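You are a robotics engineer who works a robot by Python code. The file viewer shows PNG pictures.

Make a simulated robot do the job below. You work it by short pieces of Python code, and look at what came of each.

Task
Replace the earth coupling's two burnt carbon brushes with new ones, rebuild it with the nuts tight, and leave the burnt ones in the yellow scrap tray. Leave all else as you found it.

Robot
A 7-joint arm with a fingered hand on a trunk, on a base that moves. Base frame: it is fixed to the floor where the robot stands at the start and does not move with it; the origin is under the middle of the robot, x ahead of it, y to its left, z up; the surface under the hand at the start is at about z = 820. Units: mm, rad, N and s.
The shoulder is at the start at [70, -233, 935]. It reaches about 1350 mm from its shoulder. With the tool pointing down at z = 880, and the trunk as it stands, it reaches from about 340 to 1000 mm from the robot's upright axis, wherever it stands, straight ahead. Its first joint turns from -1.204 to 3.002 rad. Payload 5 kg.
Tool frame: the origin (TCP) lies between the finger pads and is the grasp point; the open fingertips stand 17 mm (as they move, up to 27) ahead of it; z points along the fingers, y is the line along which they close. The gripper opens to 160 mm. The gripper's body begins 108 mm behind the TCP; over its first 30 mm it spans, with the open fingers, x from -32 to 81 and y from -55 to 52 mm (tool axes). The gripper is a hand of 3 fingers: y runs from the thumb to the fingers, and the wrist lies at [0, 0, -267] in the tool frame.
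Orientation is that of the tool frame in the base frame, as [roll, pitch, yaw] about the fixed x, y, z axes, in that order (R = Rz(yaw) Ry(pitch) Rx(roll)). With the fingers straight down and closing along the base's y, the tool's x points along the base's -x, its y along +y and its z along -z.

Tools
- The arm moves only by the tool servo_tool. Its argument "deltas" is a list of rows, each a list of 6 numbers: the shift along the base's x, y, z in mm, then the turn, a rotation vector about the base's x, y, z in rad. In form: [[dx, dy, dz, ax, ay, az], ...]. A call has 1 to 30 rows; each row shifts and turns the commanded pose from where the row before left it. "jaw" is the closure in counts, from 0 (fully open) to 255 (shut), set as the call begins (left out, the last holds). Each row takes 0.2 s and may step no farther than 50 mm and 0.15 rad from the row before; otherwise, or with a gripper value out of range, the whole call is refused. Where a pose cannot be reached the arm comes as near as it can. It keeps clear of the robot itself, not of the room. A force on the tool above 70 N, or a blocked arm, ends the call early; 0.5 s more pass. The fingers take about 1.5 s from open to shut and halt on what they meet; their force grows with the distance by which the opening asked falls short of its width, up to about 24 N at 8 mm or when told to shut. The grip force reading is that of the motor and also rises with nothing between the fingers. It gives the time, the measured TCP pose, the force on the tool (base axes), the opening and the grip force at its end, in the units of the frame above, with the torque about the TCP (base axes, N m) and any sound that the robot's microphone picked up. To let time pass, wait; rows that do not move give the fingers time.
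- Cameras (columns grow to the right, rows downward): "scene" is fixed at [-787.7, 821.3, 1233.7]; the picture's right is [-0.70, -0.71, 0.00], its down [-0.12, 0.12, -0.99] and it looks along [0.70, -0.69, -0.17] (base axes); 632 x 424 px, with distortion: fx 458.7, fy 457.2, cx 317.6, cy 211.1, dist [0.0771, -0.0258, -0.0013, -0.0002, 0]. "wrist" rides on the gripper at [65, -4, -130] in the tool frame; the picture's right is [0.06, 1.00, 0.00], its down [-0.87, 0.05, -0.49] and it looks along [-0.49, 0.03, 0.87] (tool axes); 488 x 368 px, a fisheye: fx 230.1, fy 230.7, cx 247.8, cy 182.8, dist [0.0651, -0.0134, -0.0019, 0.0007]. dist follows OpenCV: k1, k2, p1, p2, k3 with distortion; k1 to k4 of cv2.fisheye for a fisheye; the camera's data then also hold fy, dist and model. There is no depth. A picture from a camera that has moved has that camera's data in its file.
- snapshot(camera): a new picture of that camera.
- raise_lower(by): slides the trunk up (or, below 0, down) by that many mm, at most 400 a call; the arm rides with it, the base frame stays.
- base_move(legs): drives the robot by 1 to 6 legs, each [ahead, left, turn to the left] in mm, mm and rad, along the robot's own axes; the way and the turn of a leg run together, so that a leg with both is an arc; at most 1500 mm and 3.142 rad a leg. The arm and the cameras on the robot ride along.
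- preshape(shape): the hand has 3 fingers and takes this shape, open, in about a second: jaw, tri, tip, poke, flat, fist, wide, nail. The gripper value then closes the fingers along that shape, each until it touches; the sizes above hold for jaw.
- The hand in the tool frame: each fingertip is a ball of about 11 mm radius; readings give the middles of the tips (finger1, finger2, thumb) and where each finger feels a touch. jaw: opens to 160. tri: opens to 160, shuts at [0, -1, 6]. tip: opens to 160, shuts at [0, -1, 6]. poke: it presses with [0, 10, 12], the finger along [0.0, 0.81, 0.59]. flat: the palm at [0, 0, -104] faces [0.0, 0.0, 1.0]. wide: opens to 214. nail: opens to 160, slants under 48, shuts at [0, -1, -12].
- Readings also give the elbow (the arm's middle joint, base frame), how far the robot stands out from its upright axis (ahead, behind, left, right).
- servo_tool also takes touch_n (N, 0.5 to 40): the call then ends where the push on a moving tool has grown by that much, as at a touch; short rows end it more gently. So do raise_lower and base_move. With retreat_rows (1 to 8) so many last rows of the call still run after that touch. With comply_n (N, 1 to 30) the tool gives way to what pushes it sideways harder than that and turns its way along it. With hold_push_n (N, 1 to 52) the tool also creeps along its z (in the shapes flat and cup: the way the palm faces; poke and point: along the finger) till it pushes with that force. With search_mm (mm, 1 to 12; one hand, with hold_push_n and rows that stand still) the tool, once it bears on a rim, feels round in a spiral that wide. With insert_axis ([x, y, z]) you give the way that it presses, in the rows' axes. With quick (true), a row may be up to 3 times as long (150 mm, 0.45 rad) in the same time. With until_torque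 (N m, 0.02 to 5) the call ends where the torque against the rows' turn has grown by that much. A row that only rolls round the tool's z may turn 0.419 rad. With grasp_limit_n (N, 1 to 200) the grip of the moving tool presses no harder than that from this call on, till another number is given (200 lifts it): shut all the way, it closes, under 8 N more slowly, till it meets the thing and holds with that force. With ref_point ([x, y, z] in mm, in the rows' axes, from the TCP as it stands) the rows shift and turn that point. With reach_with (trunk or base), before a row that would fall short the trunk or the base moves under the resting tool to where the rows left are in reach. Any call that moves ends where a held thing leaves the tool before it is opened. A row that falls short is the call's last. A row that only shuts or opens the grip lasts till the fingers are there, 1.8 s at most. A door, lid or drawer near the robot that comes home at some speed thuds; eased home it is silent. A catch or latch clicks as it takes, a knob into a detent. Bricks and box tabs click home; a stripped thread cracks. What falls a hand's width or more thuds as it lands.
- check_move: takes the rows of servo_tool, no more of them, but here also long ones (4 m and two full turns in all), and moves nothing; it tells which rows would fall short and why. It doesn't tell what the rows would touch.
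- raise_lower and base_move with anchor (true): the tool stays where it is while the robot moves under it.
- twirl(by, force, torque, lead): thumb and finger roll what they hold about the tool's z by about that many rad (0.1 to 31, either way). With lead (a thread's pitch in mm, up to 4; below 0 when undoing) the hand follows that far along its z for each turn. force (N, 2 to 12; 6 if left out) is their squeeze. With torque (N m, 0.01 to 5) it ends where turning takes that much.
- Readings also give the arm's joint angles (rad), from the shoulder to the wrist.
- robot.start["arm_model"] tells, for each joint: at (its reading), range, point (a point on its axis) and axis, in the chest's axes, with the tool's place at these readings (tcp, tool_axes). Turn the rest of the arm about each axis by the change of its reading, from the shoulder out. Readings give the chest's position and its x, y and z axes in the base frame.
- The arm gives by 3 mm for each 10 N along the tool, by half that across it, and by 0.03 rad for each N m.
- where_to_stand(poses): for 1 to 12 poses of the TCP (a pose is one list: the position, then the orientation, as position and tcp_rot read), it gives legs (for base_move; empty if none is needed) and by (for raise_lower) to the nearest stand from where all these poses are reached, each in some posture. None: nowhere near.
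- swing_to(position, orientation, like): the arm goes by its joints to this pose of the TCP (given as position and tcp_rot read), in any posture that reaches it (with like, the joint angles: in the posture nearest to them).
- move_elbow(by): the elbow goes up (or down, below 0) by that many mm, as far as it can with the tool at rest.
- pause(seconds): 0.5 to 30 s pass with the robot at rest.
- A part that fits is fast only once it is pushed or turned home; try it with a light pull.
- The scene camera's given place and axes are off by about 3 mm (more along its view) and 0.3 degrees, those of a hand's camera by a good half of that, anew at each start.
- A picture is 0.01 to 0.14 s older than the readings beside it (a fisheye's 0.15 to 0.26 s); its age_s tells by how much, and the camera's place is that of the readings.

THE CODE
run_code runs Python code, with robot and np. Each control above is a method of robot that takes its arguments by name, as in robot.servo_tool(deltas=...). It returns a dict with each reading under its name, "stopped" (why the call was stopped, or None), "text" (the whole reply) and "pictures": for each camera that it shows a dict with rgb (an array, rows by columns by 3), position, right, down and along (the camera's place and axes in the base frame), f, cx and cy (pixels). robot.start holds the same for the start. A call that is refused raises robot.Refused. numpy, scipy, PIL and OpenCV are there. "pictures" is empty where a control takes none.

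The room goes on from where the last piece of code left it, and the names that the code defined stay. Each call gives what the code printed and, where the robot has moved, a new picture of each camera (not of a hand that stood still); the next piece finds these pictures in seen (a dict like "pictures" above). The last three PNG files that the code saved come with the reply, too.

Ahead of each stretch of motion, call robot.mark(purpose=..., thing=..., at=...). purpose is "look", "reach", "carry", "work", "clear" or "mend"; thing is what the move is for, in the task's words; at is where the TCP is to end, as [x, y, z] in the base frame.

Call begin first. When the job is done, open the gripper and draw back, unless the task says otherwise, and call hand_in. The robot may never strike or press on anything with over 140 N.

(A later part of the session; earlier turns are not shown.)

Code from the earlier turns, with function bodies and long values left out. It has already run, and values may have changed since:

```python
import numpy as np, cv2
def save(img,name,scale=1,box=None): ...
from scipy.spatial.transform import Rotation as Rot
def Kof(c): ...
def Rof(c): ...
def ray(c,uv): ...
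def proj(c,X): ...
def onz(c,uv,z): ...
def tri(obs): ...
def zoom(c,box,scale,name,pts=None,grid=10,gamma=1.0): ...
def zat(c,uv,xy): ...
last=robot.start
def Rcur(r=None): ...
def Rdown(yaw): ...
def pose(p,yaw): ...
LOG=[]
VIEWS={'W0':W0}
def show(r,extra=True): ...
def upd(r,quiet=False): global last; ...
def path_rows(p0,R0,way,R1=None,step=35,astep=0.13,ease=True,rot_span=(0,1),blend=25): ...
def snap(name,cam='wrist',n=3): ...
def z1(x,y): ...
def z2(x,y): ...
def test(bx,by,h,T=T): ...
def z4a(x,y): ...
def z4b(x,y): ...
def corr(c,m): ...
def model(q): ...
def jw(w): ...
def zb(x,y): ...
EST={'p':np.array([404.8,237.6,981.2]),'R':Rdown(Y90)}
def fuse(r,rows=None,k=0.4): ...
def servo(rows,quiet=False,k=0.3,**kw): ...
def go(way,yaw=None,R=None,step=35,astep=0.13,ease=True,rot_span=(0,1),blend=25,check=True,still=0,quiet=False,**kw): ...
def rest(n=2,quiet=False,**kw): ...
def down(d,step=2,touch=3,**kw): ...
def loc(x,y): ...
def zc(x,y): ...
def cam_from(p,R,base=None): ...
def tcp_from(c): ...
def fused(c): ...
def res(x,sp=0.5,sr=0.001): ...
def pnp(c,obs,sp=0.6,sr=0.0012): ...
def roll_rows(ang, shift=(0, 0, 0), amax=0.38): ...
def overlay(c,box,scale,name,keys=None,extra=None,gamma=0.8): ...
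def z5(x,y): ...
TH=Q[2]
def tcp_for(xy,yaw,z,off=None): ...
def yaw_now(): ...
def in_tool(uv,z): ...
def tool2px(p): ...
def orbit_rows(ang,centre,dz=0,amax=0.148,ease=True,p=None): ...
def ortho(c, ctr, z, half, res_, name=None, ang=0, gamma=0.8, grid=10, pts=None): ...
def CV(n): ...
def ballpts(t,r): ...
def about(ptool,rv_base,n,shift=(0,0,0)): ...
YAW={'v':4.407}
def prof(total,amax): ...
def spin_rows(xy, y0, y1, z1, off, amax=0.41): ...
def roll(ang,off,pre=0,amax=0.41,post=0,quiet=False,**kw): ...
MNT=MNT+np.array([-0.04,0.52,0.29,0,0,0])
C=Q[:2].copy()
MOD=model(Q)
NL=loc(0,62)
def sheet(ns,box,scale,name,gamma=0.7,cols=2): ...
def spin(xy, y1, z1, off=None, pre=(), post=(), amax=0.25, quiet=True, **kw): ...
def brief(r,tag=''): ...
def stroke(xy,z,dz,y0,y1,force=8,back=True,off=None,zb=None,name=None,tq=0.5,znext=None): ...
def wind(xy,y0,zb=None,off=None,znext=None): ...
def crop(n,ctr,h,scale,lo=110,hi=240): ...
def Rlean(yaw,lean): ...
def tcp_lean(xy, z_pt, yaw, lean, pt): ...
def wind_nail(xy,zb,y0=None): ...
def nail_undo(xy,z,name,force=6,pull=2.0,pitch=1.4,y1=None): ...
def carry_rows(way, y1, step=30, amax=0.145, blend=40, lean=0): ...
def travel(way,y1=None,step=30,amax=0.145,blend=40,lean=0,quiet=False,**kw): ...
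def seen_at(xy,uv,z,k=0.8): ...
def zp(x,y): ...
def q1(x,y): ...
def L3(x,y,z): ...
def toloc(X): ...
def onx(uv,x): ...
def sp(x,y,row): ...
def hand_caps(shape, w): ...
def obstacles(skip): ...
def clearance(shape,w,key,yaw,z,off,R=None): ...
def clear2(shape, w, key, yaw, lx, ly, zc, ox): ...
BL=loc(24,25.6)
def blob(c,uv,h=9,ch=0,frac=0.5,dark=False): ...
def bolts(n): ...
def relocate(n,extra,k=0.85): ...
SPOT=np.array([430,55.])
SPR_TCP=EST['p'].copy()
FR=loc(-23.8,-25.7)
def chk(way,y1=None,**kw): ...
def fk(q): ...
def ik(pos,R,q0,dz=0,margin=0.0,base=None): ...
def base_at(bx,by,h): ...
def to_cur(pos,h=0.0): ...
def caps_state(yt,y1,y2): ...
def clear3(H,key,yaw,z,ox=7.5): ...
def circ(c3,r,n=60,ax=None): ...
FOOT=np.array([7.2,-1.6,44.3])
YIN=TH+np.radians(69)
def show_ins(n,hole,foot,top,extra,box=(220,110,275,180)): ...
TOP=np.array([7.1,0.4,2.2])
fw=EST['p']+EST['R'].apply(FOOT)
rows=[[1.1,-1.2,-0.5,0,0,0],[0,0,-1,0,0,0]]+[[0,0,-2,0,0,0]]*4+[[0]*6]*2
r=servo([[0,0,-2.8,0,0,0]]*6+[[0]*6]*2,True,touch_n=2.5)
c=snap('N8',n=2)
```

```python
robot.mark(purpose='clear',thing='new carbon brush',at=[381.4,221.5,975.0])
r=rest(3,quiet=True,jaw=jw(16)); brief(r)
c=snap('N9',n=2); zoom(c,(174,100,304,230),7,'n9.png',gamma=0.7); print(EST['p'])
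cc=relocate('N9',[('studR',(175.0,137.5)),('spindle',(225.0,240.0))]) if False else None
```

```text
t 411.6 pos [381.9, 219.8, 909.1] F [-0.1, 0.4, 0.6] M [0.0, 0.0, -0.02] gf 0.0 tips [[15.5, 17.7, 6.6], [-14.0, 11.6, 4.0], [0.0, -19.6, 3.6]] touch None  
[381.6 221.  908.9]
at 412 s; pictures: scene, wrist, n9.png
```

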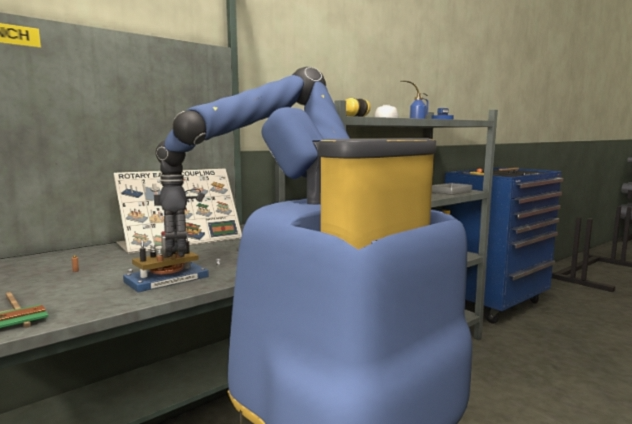

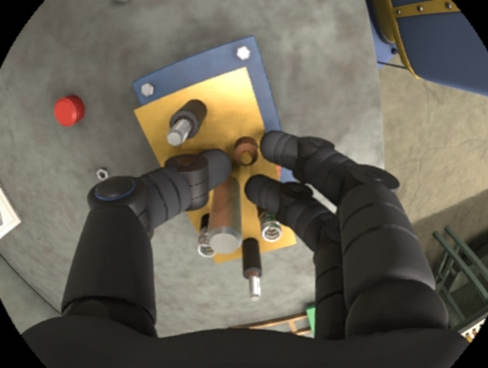

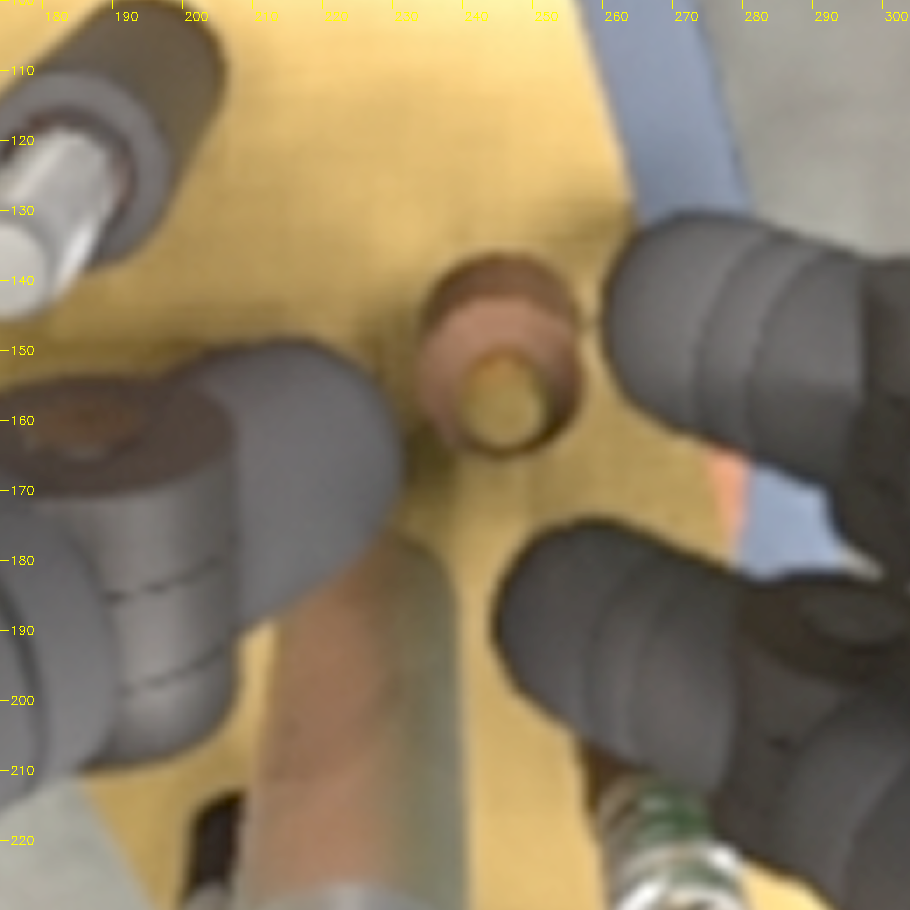

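```python
print(SPOT,SPR_TCP)
tg=tcp_for(SPOT,YIN,839.5)
robot.mark(purpose='reach',thing='spring of the carbon brush',at=list(map(float,tg)))
p0=EST['p'].copy()
r=travel([p0+[0,0,68],[420,110,975],np.r_[tg[:2],915],np.r_[tg[:2],860]],YIN,step=26,blend=18)
r=rest(2,quiet=True,jaw=jw(21)); brief(r)
c=snap('N10',n=2); zoom(c,(194,100,304,220),7,'n10.png',gamma=0.7,pts=tool2px([[7.5,-0.4,EST['p'][2]-838.8]])); print(EST['p'])
```

```text
[430.  55.] [433.7  61.6 839.5]
travel t 415.2 pos [433.6, 63.5, 860.4] F [-0.9, 0.0, 0.1] M [-0.04, 0.03, -0.03] gf 0.1 tips [[15.5, 17.7, 6.6], [-15.4, 17.9, 6.2], [-0.1, -18.9, 4.1]] touch None  
 t 416.0 pos [433.5, 63.6, 860.2] F [0.6, 0.8, -1.0] M [0.05, -0.04, 0.02] gf 0.0 tips [[15.2, 20.3, 5.8], [-15.0, 21.8, 6.4], [0.1, -22.4, 3.5]] touch None  
[433.3  62.9 860.2]
at 416 s; pictures: scene, wrist, n10.png
```

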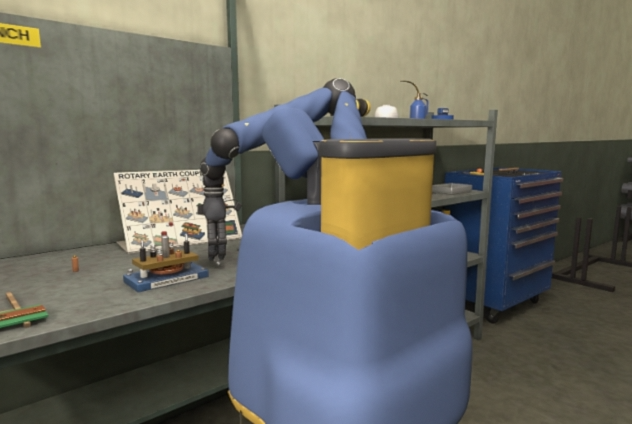

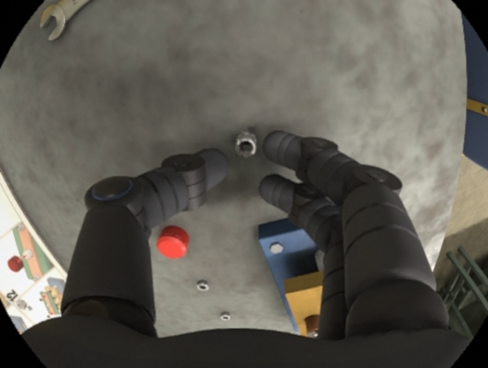

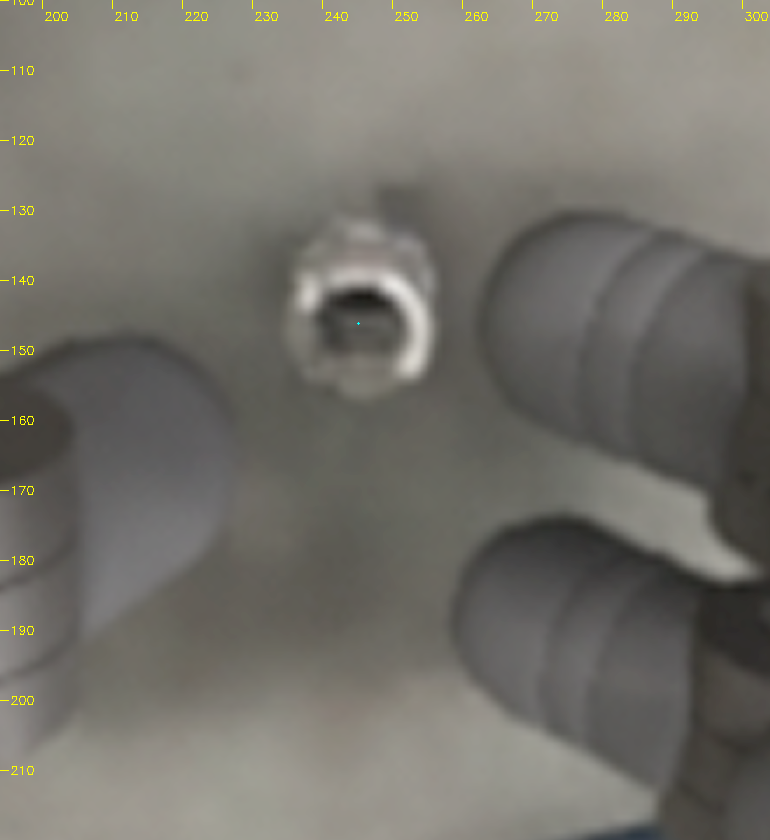

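```python
pt=in_tool((245.3,147.5),EST['p'][2]-838.8); print(pt)
d=EST['R'].apply([pt[0]-7.5,pt[1]+0.2,0]); tg=EST['p']+d; tg[2]=839.8
r=go([tg],yaw=YIN,step=7,still=2,quiet=True,touch_n=3); brief(r)
c=snap('N11',n=2); zoom(c,(194,100,304,220),7,'n11.png',gamma=0.7,pts=tool2px([[7.5,-0.4,EST['p'][2]-838.8]])); print(EST['p'])
```

```text
[ 6.5 -0.2 21.4]
 t 417.4 pos [432.3, 62.7, 839.2] F [-0.1, -0.1, 0.1] M [-0.01, 0.01, 0.0] gf 0.0 tips [[15.2, 20.3, 5.8], [-15.0, 21.8, 6.4], [0.1, -22.4, 3.5]] touch None  
[433.3  63.5 839.6]
at 417 s; pictures: scene, wrist, n11.png
```

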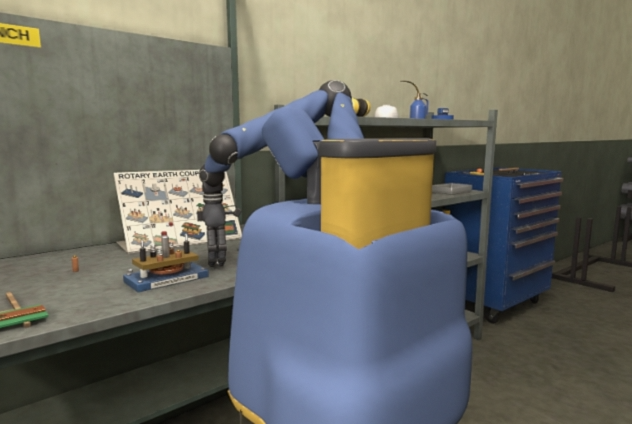

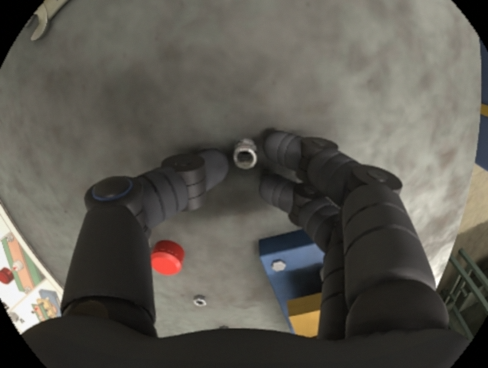

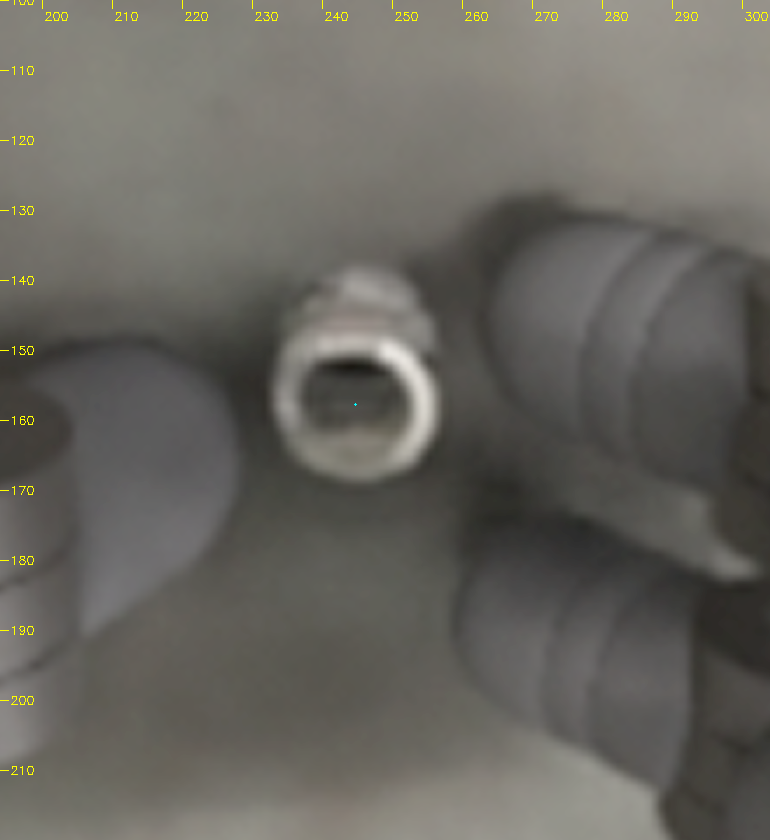

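```python
r=rest(1,quiet=True,jaw=255,grasp_limit_n=4.5); brief(r)
snap('N12',n=2)
assert r.get('touch') and r['touch'][0] and r['touch'][2]
YIN2=TH+np.radians(70)
tg=tcp_for(FR,YIN2,936)
robot.mark(purpose='carry',thing='spring of the carbon brush',at=list(map(float,tcp_for(FR,YIN2,922))))
p0=EST['p'].copy()
r=travel([p0+[0,0,70],[420,105,982],np.r_[tg[:2],982],tg],YIN2,step=24,blend=20)
r=rest(2,quiet=True); brief(r)
c=snap('N13',n=3); zoom(c,(164,90,304,230),7,'n13.png',gamma=0.7); print(EST['p'])
zoom(VIEWS['N12'],(194,100,304,220),6,'n12.png',gamma=0.7)
```

```text
t 418.5 pos [432.4, 62.7, 839.3] F [0.2, 0.2, 0.7] M [0.01, 0.02, -0.01] gf 4.5 tips [[14.9, 14.3, 7.4], [-15.1, 9.0, 6.1], [0.0, -18.7, 4.1]] touch None  
Traceback (most recent call last):
  File "code112", line 3, in <module>
    assert r.get('touch') and r['touch'][0] and r['touch'][2]
           ^^^^^^^^^^^^^^^^^^^^^^^^^^^^^^^^^^^^^^^^^^^^^^^^^^
AssertionError
at 419 s; pictures: scene, wrist
```

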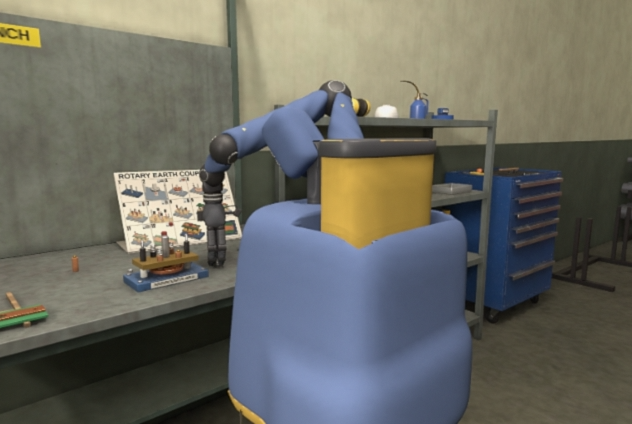

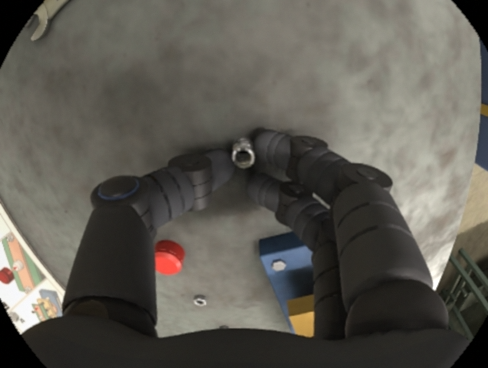

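```python
for L in LOG:
    if 360<L.get('time_s',0)<385 and 'fingertips' in L: print(L['time_s'],L['position'],L['grip_force'],L['width'],L['fingertips'],L.get('touch'))
print(last['text'])
snap('N12',n=3)
sheet(['R2','R4','N11','N12'],(204,120,294,200),7,'s.png')
```

```text
362.5 [433.8, 61.2, 846.1] 4.3 4.2 [[15.0, 13.3, 7.0], [-15.0, 8.0, 4.5], [-0.4, -14.6, 4.3]] [[11.7, 5.1, 6.4], None, [4.5, -6.4, 5.1]]
364.5 [433.7, 61.6, 839.6] 4.4 4.3 [[14.3, 12.9, 6.6], [-15.0, 8.0, 4.5], [-0.4, -14.6, 4.3]] [[11.8, 6.2, 7.5], None, [4.0, -5.8, 5.2]]
365.9 [433.7, 61.5, 839.4] 0.1 20.9 [[15.1, 20.4, 7.3], [-15.5, 19.8, 5.6], [-0.7, -23.2, 5.3]] None
369.3 [382.2, 223.9, 950.4] 0.1 20.0 [[15.1, 20.4, 7.3], [-15.5, 19.8, 5.6], [0.5, -23.1, 4.4]] None
370.5 [382.3, 220.9, 929.4] 0.0 16.1 [[14.5, 19.3, 6.7], [-15.2, 18.9, 7.6], [-0.4, -21.2, 5.7]] None
373.0 [382.1, 221.9, 905.2] 0.1 16.9 [[15.1, 18.2, 5.6], [-15.2, 18.9, 7.6], [-0.4, -21.2, 5.7]] [None, None, [-1.0, -22.8, 18.0]]
373.7 [381.9, 221.8, 906.9] 0.0 16.7 [[15.1, 18.2, 5.6], [-15.2, 18.9, 7.6], [0.6, -20.1, 3.5]] None
374.9 [380.4, 221.3, 906.4] 5.0 5.5 [[14.9, 15.1, 7.3], [-15.0, 9.3, 5.6], [0.0, -15.8, 4.3]] [[12.3, 6.9, 6.8], [-22.4, 1.4, 4.7], [4.3, -6.9, 6.2]]
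377.5 [382.0, 220.8, 941.7] 7.3 4.5 [[14.9, 15.1, 7.3], [-15.2, 9.3, 6.8], [0.2, -15.4, 5.1]] [[11.9, 7.6, 7.2], [-22.2, 2.1, 5.8], [3.2, -5.9, 6.9]]
379.0 [380.1, 222.2, 1008.0] 6.9 4.4 [[14.9, 15.1, 7.3], [-14.9, 6.6, 5.0], [0.2, -15.4, 5.1]] [[12.0, 7.9, 6.9], None, [3.8, -6.5, 7.2]]
380.6 [391.2, 33.2, 1006.4] 7.0 4.4 [[14.9, 15.1, 7.3], [-14.9, 6.6, 5.0], [0.2, -15.4, 5.1]] [[12.0, 7.4, 6.6], None, [4.2, -6.6, 7.4]]
383.8 [576.3, -223.0, 937.3] 6.9 4.5 [[14.8, 14.8, 6.6], [-14.9, 6.6, 5.0], [0.2, -15.4, 5.1]] [[12.1, 7.3, 6.9], None, [4.3, -5.7, 7.3]]
384.9 [576.4, -223.8, 937.1] 7.5 4.5 [[14.8, 14.8, 6.6], [-14.9, 6.6, 5.0], [0.2, -15.4, 5.1]] [[11.4, 7.9, 7.2], None, [5.0, -6.0, 7.3]]
time_s: 418.5
position: [432.4, 62.7, 839.3]
tcp_rot: [3.14, -0.005, -2.007]
contact_force: [0.2, 0.2, 0.7]
mean force: [-0.05, 0.11, 0.0]
moment: [0.01, 0.02, -0.01]
width: 8.3
grip_force: 4.5
shape: tip
fingertips: [[14.9, 14.3, 7.4], [-15.1, 9.0, 6.1], [0.0, -18.7, 4.1]]
joint angles: [2.503, 0.422, -2.046, 2.241, -1.005, 0.628, 0.668]
elbow: [296.1, -325.8, 1352.5]
joints allow a turn about the tool's z of: [2.269, -3.665]
trunk travel left (down, up): [-327.0, 613.0]
robot x, y, heading: [-103.1, 98.0, 0.01]
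stands out: [609.0, 280.0, 280.0, 526.0]
chest position: [-99.3, 96.6, 935.9]
chest axes: [[1.0, 0.0083, -0.0035], [-0.0083, 1.0, 0.0028], [0.0035, -0.0028, 1.0]]
stops so far: 1, the hardest at 75 N
at 419 s; pictures: s.png
```

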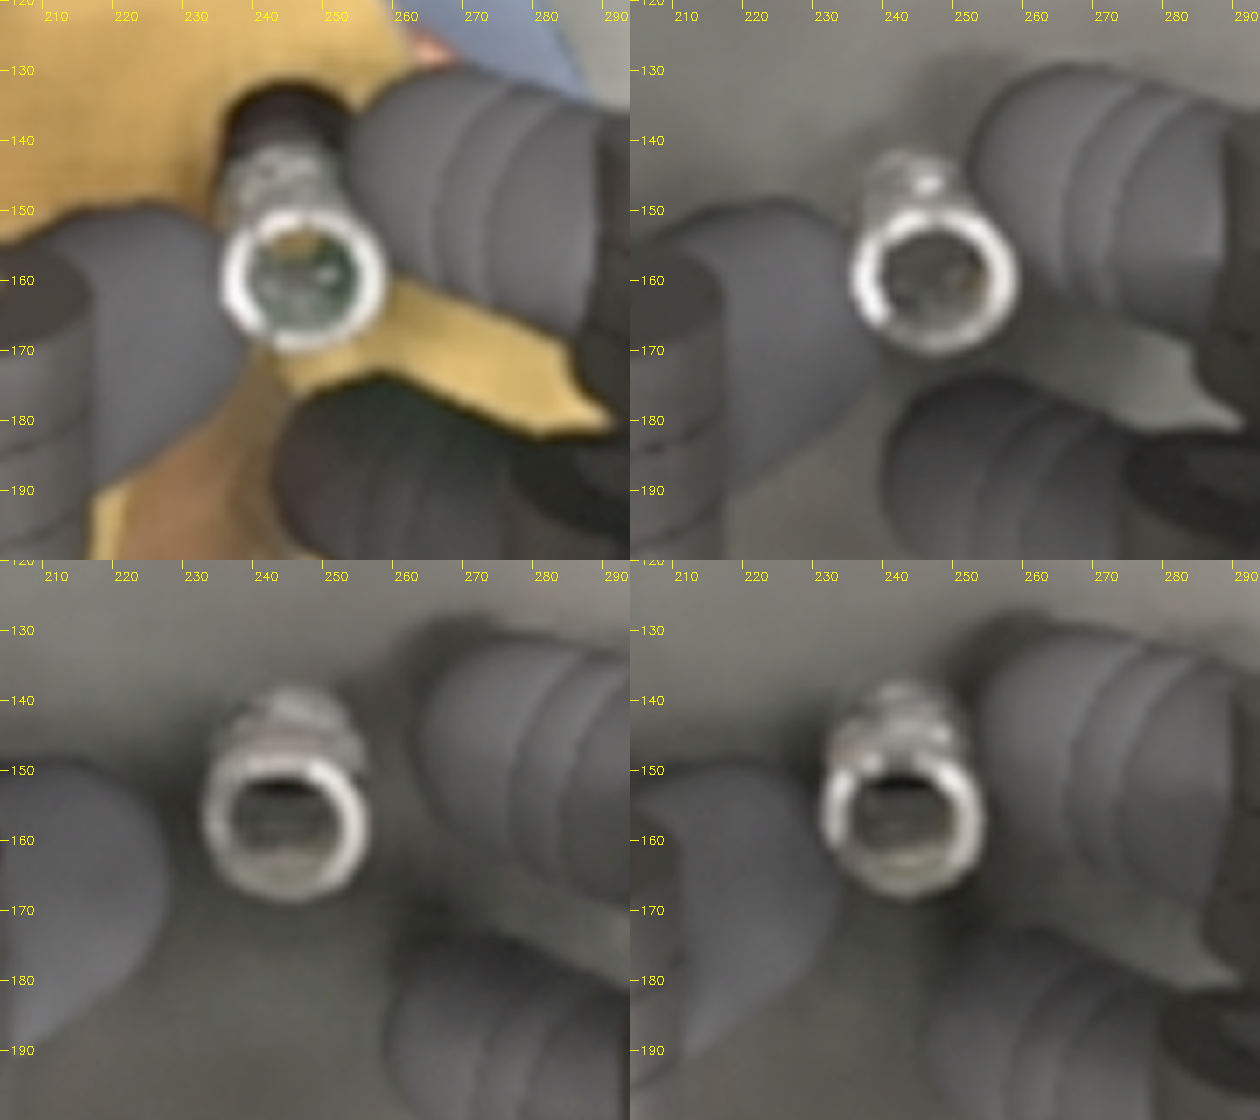

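```python
r=rest(3,quiet=True); brief(r); print(r['width'])
snap('N12',n=3)
sheet(['R4','N12'],(204,120,294,200),7,'s.png')
```

```text
t 419.3 pos [432.4, 62.8, 839.3] F [0.0, 0.3, -0.6] M [0.03, -0.03, -0.02] gf 4.3 tips [[15.1, 12.6, 6.6], [-14.0, 7.2, 5.0], [0.1, -16.2, 4.8]] touch [[12.0, 5.4, 6.1], None, [3.8, -6.8, 4.7]]  
5.6
at 419 s; pictures: scene, wrist, s.png
```

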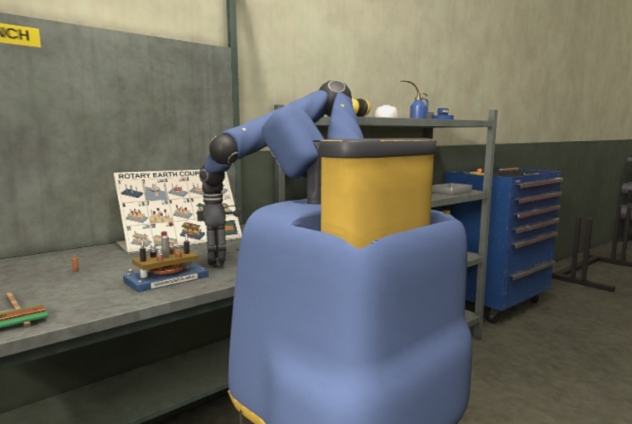

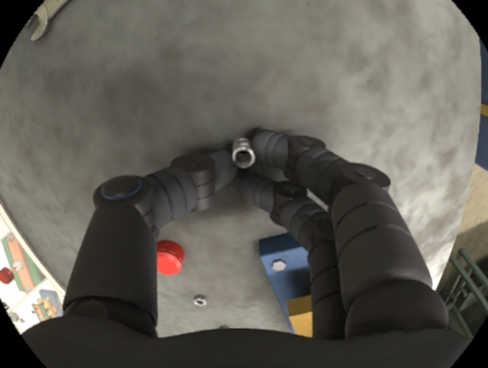

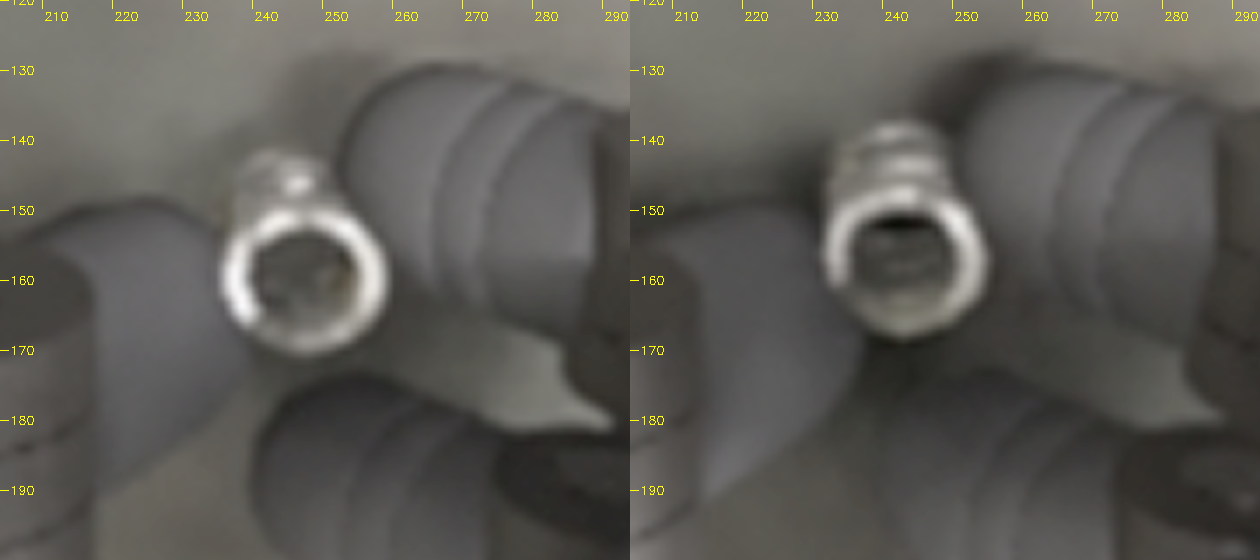

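```python
YIN2=TH+np.radians(70)
tg=tcp_for(FR,YIN2,936,[8.0,-1.3,0])
robot.mark(purpose='carry',thing='spring of the carbon brush',at=list(map(float,tcp_for(FR,YIN2,922))))
p0=EST['p'].copy()
r=travel([p0+[0,0,70],[420,105,982],np.r_[tg[:2],982],tg],YIN2,step=24,blend=20)
r=rest(2,quiet=True); brief(r)
c=snap('N13',n=3); zoom(c,(164,90,304,230),7,'n13.png',gamma=0.7); print(EST['p'])
```

```text
travel t 423.1 pos [380.9, 224.3, 935.7] F [0.3, 0.7, -0.2] M [0.0, 0.0, -0.02] gf 4.3 tips [[15.1, 12.6, 6.6], [-14.0, 7.2, 5.0], [0.1, -16.2, 4.8]] touch [[11.9, 5.5, 5.9], None, [4.1, -7.7, 5.0]]  
 t 423.5 pos [380.9, 224.2, 936.1] F [-0.2, 0.4, 0.5] M [-0.02, 0.01, -0.01] gf 4.6 tips [[15.1, 12.6, 6.6], [-14.0, 7.2, 5.0], [0.1, -16.2, 4.8]] touch [[12.1, 4.8, 6.0], None, [3.4, -7.1, 5.0]]  
[380.5 224.2 935.9]
at 424 s; pictures: scene, wrist, n13.png
```

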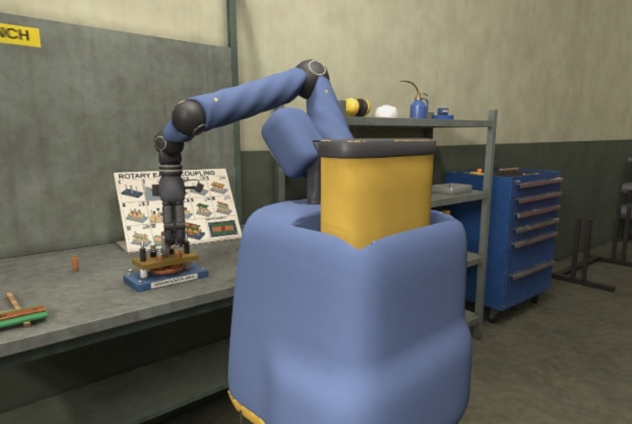

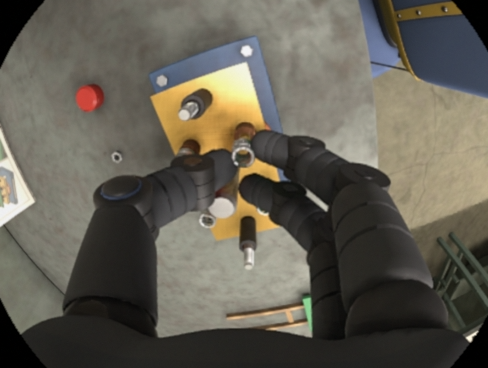

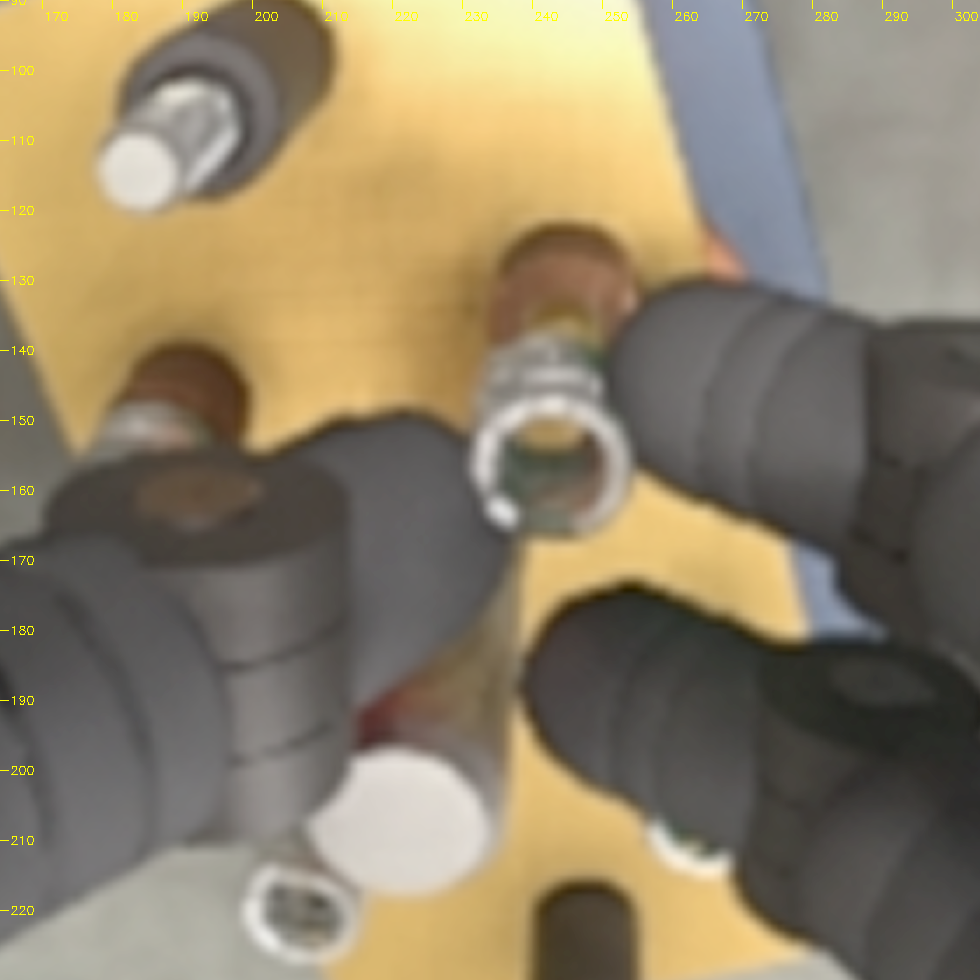

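```python
cc=relocate('N13',[('studR',(183.4,114.4)),('spindle',(221.2,207.3))])
st=in_tool((242.7,156.7),0.7); print('spring top in tool',st)
SB=np.array([st[0],st[1]-0.3,19.2])
pts=np.vstack([proj(cc,circ(np.r_[FR,887.7],8.1)),proj(cc,circ(np.r_[FR,902],7.9)),proj(cc,circ(np.r_[FR,909.5],3.4,24)),tool2px(circ(SB,7,40))])
zoom(VIEWS['N13'],(220,110,275,180),14,'ins.png',pts=pts,gamma=0.7)
fw=EST['p']+EST['R'].apply(SB); print(fw,FR-fw[:2])
```

```text
[('bolt_fr', [246.2, 50.5]), ('bolt_br', [161.4, 80.4])]
pnp rms px 0.17 tcp [381.4 224.8 938.1]
est was [380.5 224.2 935.9] rot err [0.0015, -0.0006, -0.0004]
spring top in tool [ 8.2 -1.7  0.7]
[379.8 216.5 918.6] [-2.  -0.3]
at 424 s; pictures: ins.png
```

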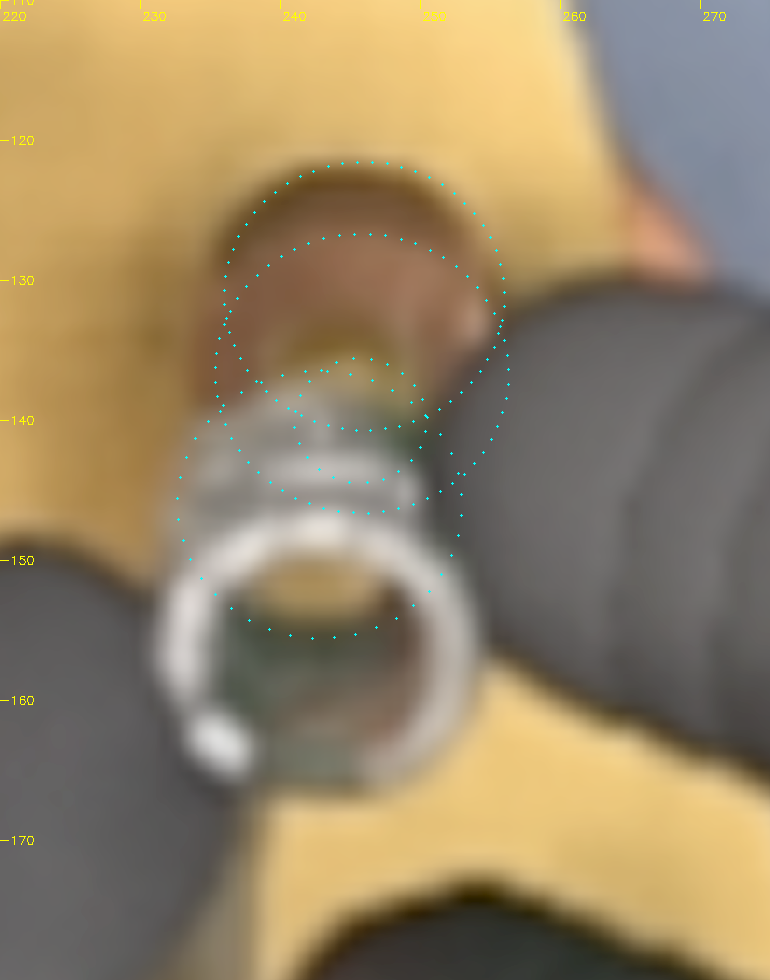

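```python
zt=937.2
b=in_tool((244.6,136.7),zt-902); sb=in_tool((242.4,146.9),19.2); print(b,sb)
d=EST['R'].apply([b[0]-sb[0],b[1]-sb[1],0]); print(d)
rows=[[d[0]*0.6,d[1]*0.6,-2,0,0,0],[d[0]*0.4,d[1]*0.4,-2.5,0,0,0],[0,0,-1.5,0,0,0],[0]*6,[0]*6]
r=servo(rows,True,touch_n=2); brief(r)
c=snap('N14',n=3); zoom(c,(220,110,275,180),12,'n14.png',gamma=0.7); print(EST['p'])
```

```text
[ 9.9 -1.1 35.2] [ 7.6 -2.3 19.2]
[-2.  -1.5 -0. ]
 t 424.7 pos [378.6, 223.5, 930.6] F [0.3, -1.0, 0.5] M [0.01, -0.01, -0.01] gf 4.3 tips [[15.1, 12.6, 6.6], [-14.0, 7.2, 5.0], [0.1, -16.2, 4.8]] touch [[12.1, 5.1, 5.3], None, [3.8, -7.7, 4.6]]  
[379.1 223.3 931.4]
at 425 s; pictures: scene, wrist, n14.png
```

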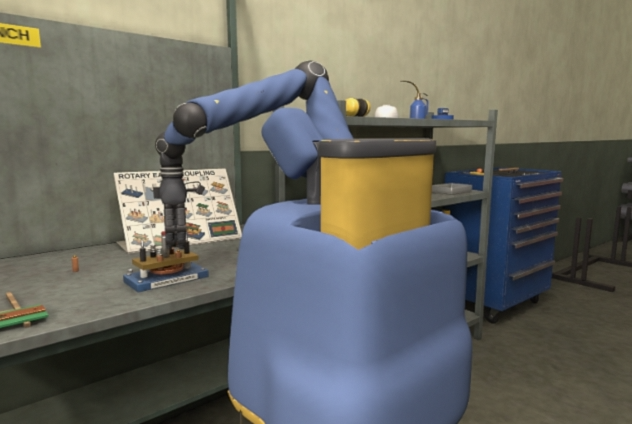

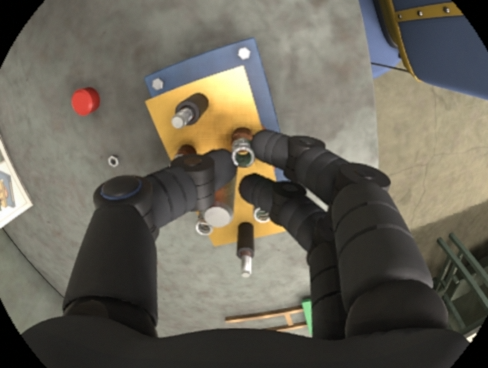

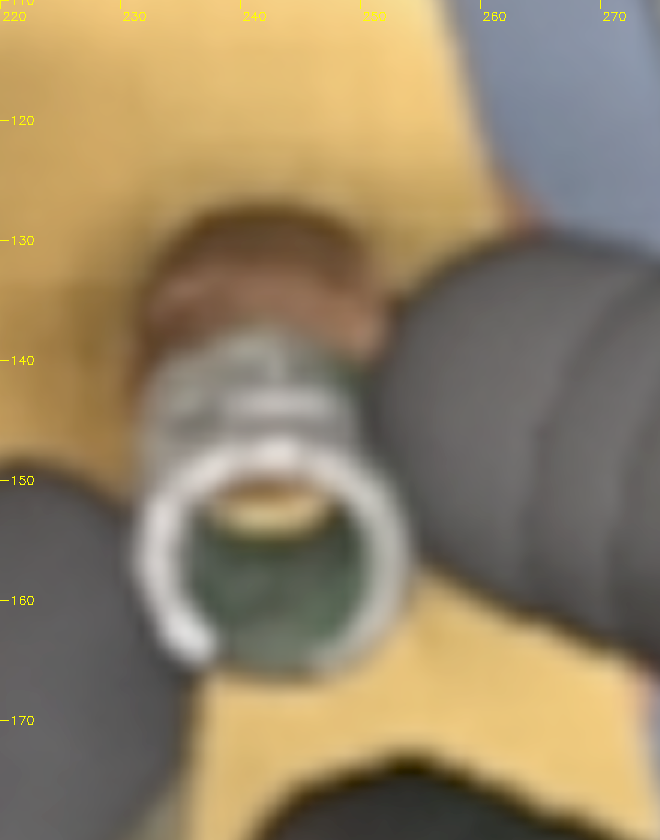

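```python
r=servo([[0,0,-1.7,0,0,0]]*6+[[0]*6]*2,True,touch_n=1.8); brief(r); print(r.get('mean force'))
c=snap('N15',n=3); sheet(['R2','N15'],(215,115,275,180),11,'s.png'); print(EST['p'])
```

```text
t 426.5 pos [378.8, 223.4, 920.0] F [-0.1, 0.5, 1.6] M [-0.05, -0.03, -0.04] gf 4.6 tips [[15.1, 12.6, 6.6], [-14.0, 7.2, 5.0], [0.1, -16.2, 4.8]] touch [[12.1, 4.6, 5.8], None, [4.3, -6.9, 5.4]]  
[0.02, 0.51, 0.98]
[379.  223.3 920.9]
at 427 s; pictures: scene, wrist, s.png
```

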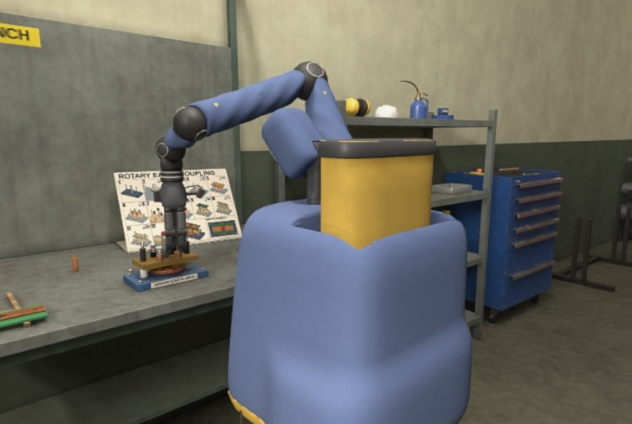

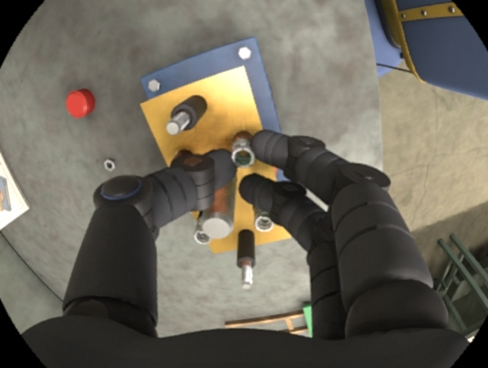

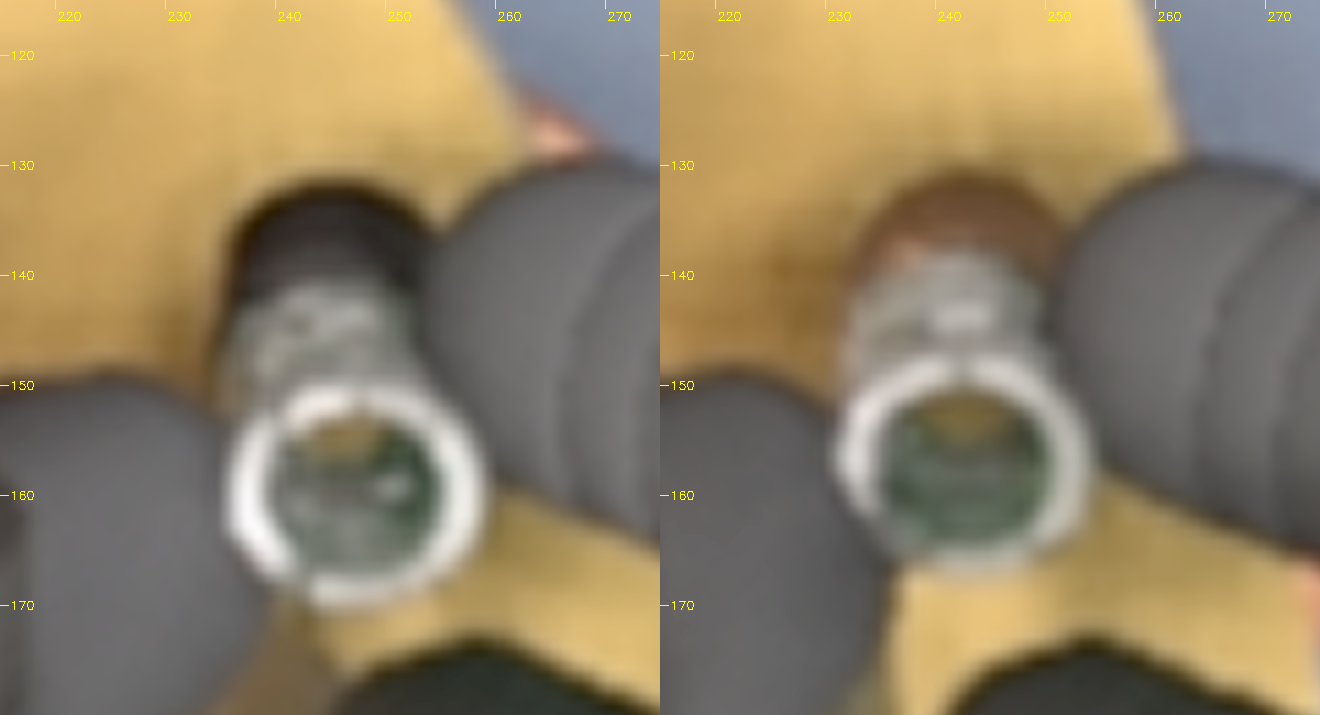

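```python
def arc_rows(pre,mid,post,y1,lean1=0,amax=0.147,step=30):
    # pre: waypoints without turning, mid: waypoints passed while turning, post: waypoints after the turn
    p=EST['p'].copy(); y0=YAW['v']; rows=[]
    def seg(p,way,nmin,ease):
        P=np.vstack([p,np.array(way,float).reshape(-1,3)]); s=np.r_[0,np.cumsum(np.linalg.norm(np.diff(P,axis=0),axis=1))]
        n=max(nmin,int(np.ceil(s[-1]/step*1.25))); u=np.linspace(0,1,n+1)
        if ease=='in': u=0.5*u+0.5*u*u
        if ease=='out': u=1-(0.5*(1-u)+0.5*(1-u)**2)
        return np.stack([np.interp(u*s[-1],s,P[:,j]) for j in range(3)],1)
    if len(pre):
        Pn=seg(p,pre,2,'in'); rows+=[list(d)+[0,0,0] for d in np.diff(Pn,axis=0)]; p=Pn[-1]
    Pn=seg(p,mid,int(np.ceil(abs(y1-y0)/amax*1.04)),None); n=len(Pn)-1
    er=(EST['R']*Rdown(y0).inv()).as_rotvec(); a=np.linspace(0,1,n+1); a=0.93*a+0.07*(3*a*a-2*a**3)
    Rs=[Rot.from_rotvec((1-k)*er)*Rlean(y0+k*(y1-y0),lean1*k) for k in a]
    rows+=[list(Pn[i+1]-Pn[i])+list((Rs[i+1]*Rs[i].inv()).as_rotvec()) for i in range(n)]; p=Pn[-1]
    if len(post):
        Pn=seg(p,post,2,'out'); rows+=[list(d)+[0,0,0] for d in np.diff(Pn,axis=0)]
    return rows
def run_rows(rows,y1,tag='',**kw):
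    assert len(rows)<=30,len(rows)
    t=robot.check_move(deltas=[list(map(float,x)) for x in rows])['text']
    if not t.startswith('every row'): raise RuntimeError(t)
    r=servo(rows,True,k=0.45,**kw); brief(r,tag)
    if r['stopped']: raise RuntimeError(r['stopped'])
    YAW['v']=y1; return r
YB2=TH+np.radians(68)+np.pi
tg=tcp_for(BL,YB2,946); p0=EST['p'].copy()
rows=arc_rows([p0+[0,0,50]],[p0+[8,6,60],np.r_[tg[:2]-[8,6],981],np.r_[tg[:2],971]],[tg],YB2)
print(len(rows),robot.check_move(deltas=[list(map(float,x)) for x in rows])['text'])
robot.mark(purpose='clear',thing='spring of the carbon brush',at=list(map(float,p0+[0,0,50])))
r=rest(3,quiet=True,jaw=jw(16)); brief(r)
snap('N16',n=2); zoom(VIEWS['N16'],(194,100,304,220),6,'n16.png',gamma=0.7)
```

```text
27 every row is in reach
fingertips at the last pose, as now bent (base frame): [[444.0, 265.0, 939.0], [426.0, 240.0, 940.0], [412.0, 264.0, 940.0]]
 t 428.0 pos [378.8, 223.4, 919.7] F [0.2, -1.0, 0.4] M [0.02, 0.01, 0.02] gf 0.0 tips [[14.9, 18.6, 6.3], [-14.9, 18.8, 5.7], [0.2, -19.9, 4.2]] touch None
at 428 s; pictures: scene, wrist, n16.png
```

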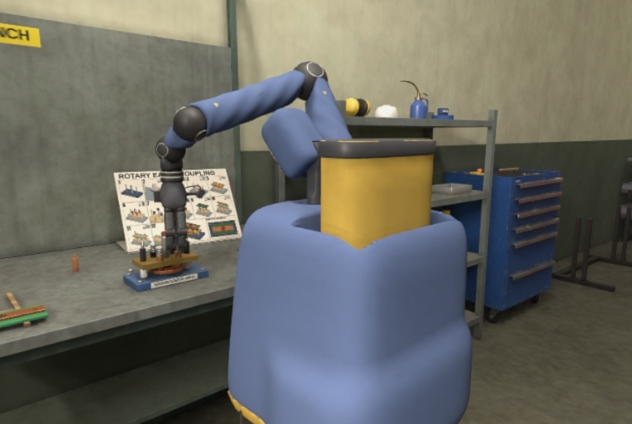

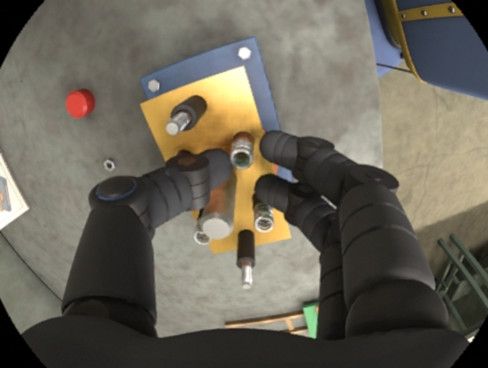

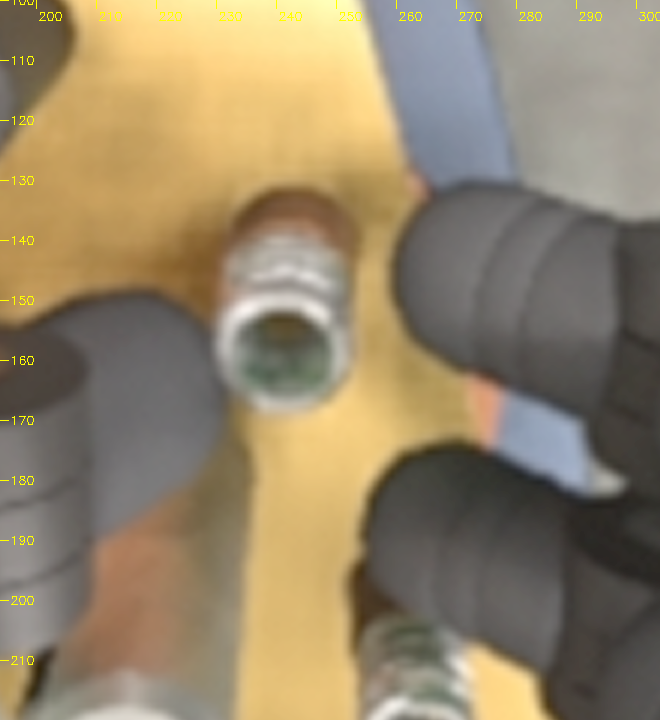

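```python
robot.mark(purpose='reach',thing='spring of the second burnt brush',at=list(map(float,tcp_for(BL,YB2,921.5))))
p0=EST['p'].copy(); e=EST['R'].apply([0,-1.3,0]); e[2]=1.0
EST['p']=p0+e
rows=[list(e)+[0,0,0]]+arc_rows([p0+e+[0,0,50]],[p0+[8,6,60],np.r_[tg[:2]-[8,6],981],np.r_[tg[:2],971]],[tg],YB2)
EST['p']=p0
r=run_rows(rows,YB2)
r=rest(2,quiet=True); brief(r)
c=snap('M0',n=3); zoom(c,(144,60,344,260),5,'m0.png',gamma=0.8); print(EST['p'])
cc=corr(cam_from(EST['p'],EST['R']),MNT); print(proj(cc,[np.r_[NL,947],np.r_[C,948.5],np.r_[BL,921]])); print(MOD)
```

```text
t 434.0 pos [426.0, 257.1, 943.2] F [-0.6, 0.5, 0.8] M [0.0, 0.02, 0.01] gf 0.1 tips [[14.9, 18.6, 6.3], [-14.9, 18.8, 5.7], [0.2, -19.9, 4.2]] touch None  
 t 434.5 pos [425.9, 256.9, 943.5] F [0.5, 0.1, -0.3] M [0.0, 0.01, 0.02] gf 0.1 tips [[14.9, 18.6, 6.3], [-14.9, 18.8, 5.7], [0.2, -19.9, 4.2]] touch None  
[426.  257.  944.4]
[[184.6 117.1]
 [223.1 204.9]
 [245.3 145.1]]
{'captop': array([403.4, 240.1, 953.4]), 'nutR': array([398.9, 178.3, 939.4]), 'nutL': array([407.8, 301.9, 939.4]), 'strap_fr': array([380.9, 163.7, 933.3]), 'green_fr': array([358. , 165.4, 928.5]), 'bolt_fr': array([355.1, 155.4, 846.8]), 'strap_fl': array([392.1, 318.9, 933.3]), 'green_fl': array([369.2, 320.6, 928.5]), 'bolt_fl': array([367.7, 330.9, 846.8]), 'strap_br': array([414.6, 161.3, 933.3]), 'green_br': array([437.5, 159.6, 928.5]), 'bolt_br': array([439. , 149.3, 846.8]), 'strap_bl': array([425.8, 316.5, 933.3]), 'green_bl': array([448.7, 314.8, 928.5]), 'bolt_bl': array([451.6, 324.8, 846.8]), 'studR': array([398.9, 178.3, 946.8]), 'studL': array([407.8, 301.9, 946.8]), 'spindle': array([403.4, 240.1, 948.5])}
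at 435 s; pictures: scene, wrist, m0.png
```

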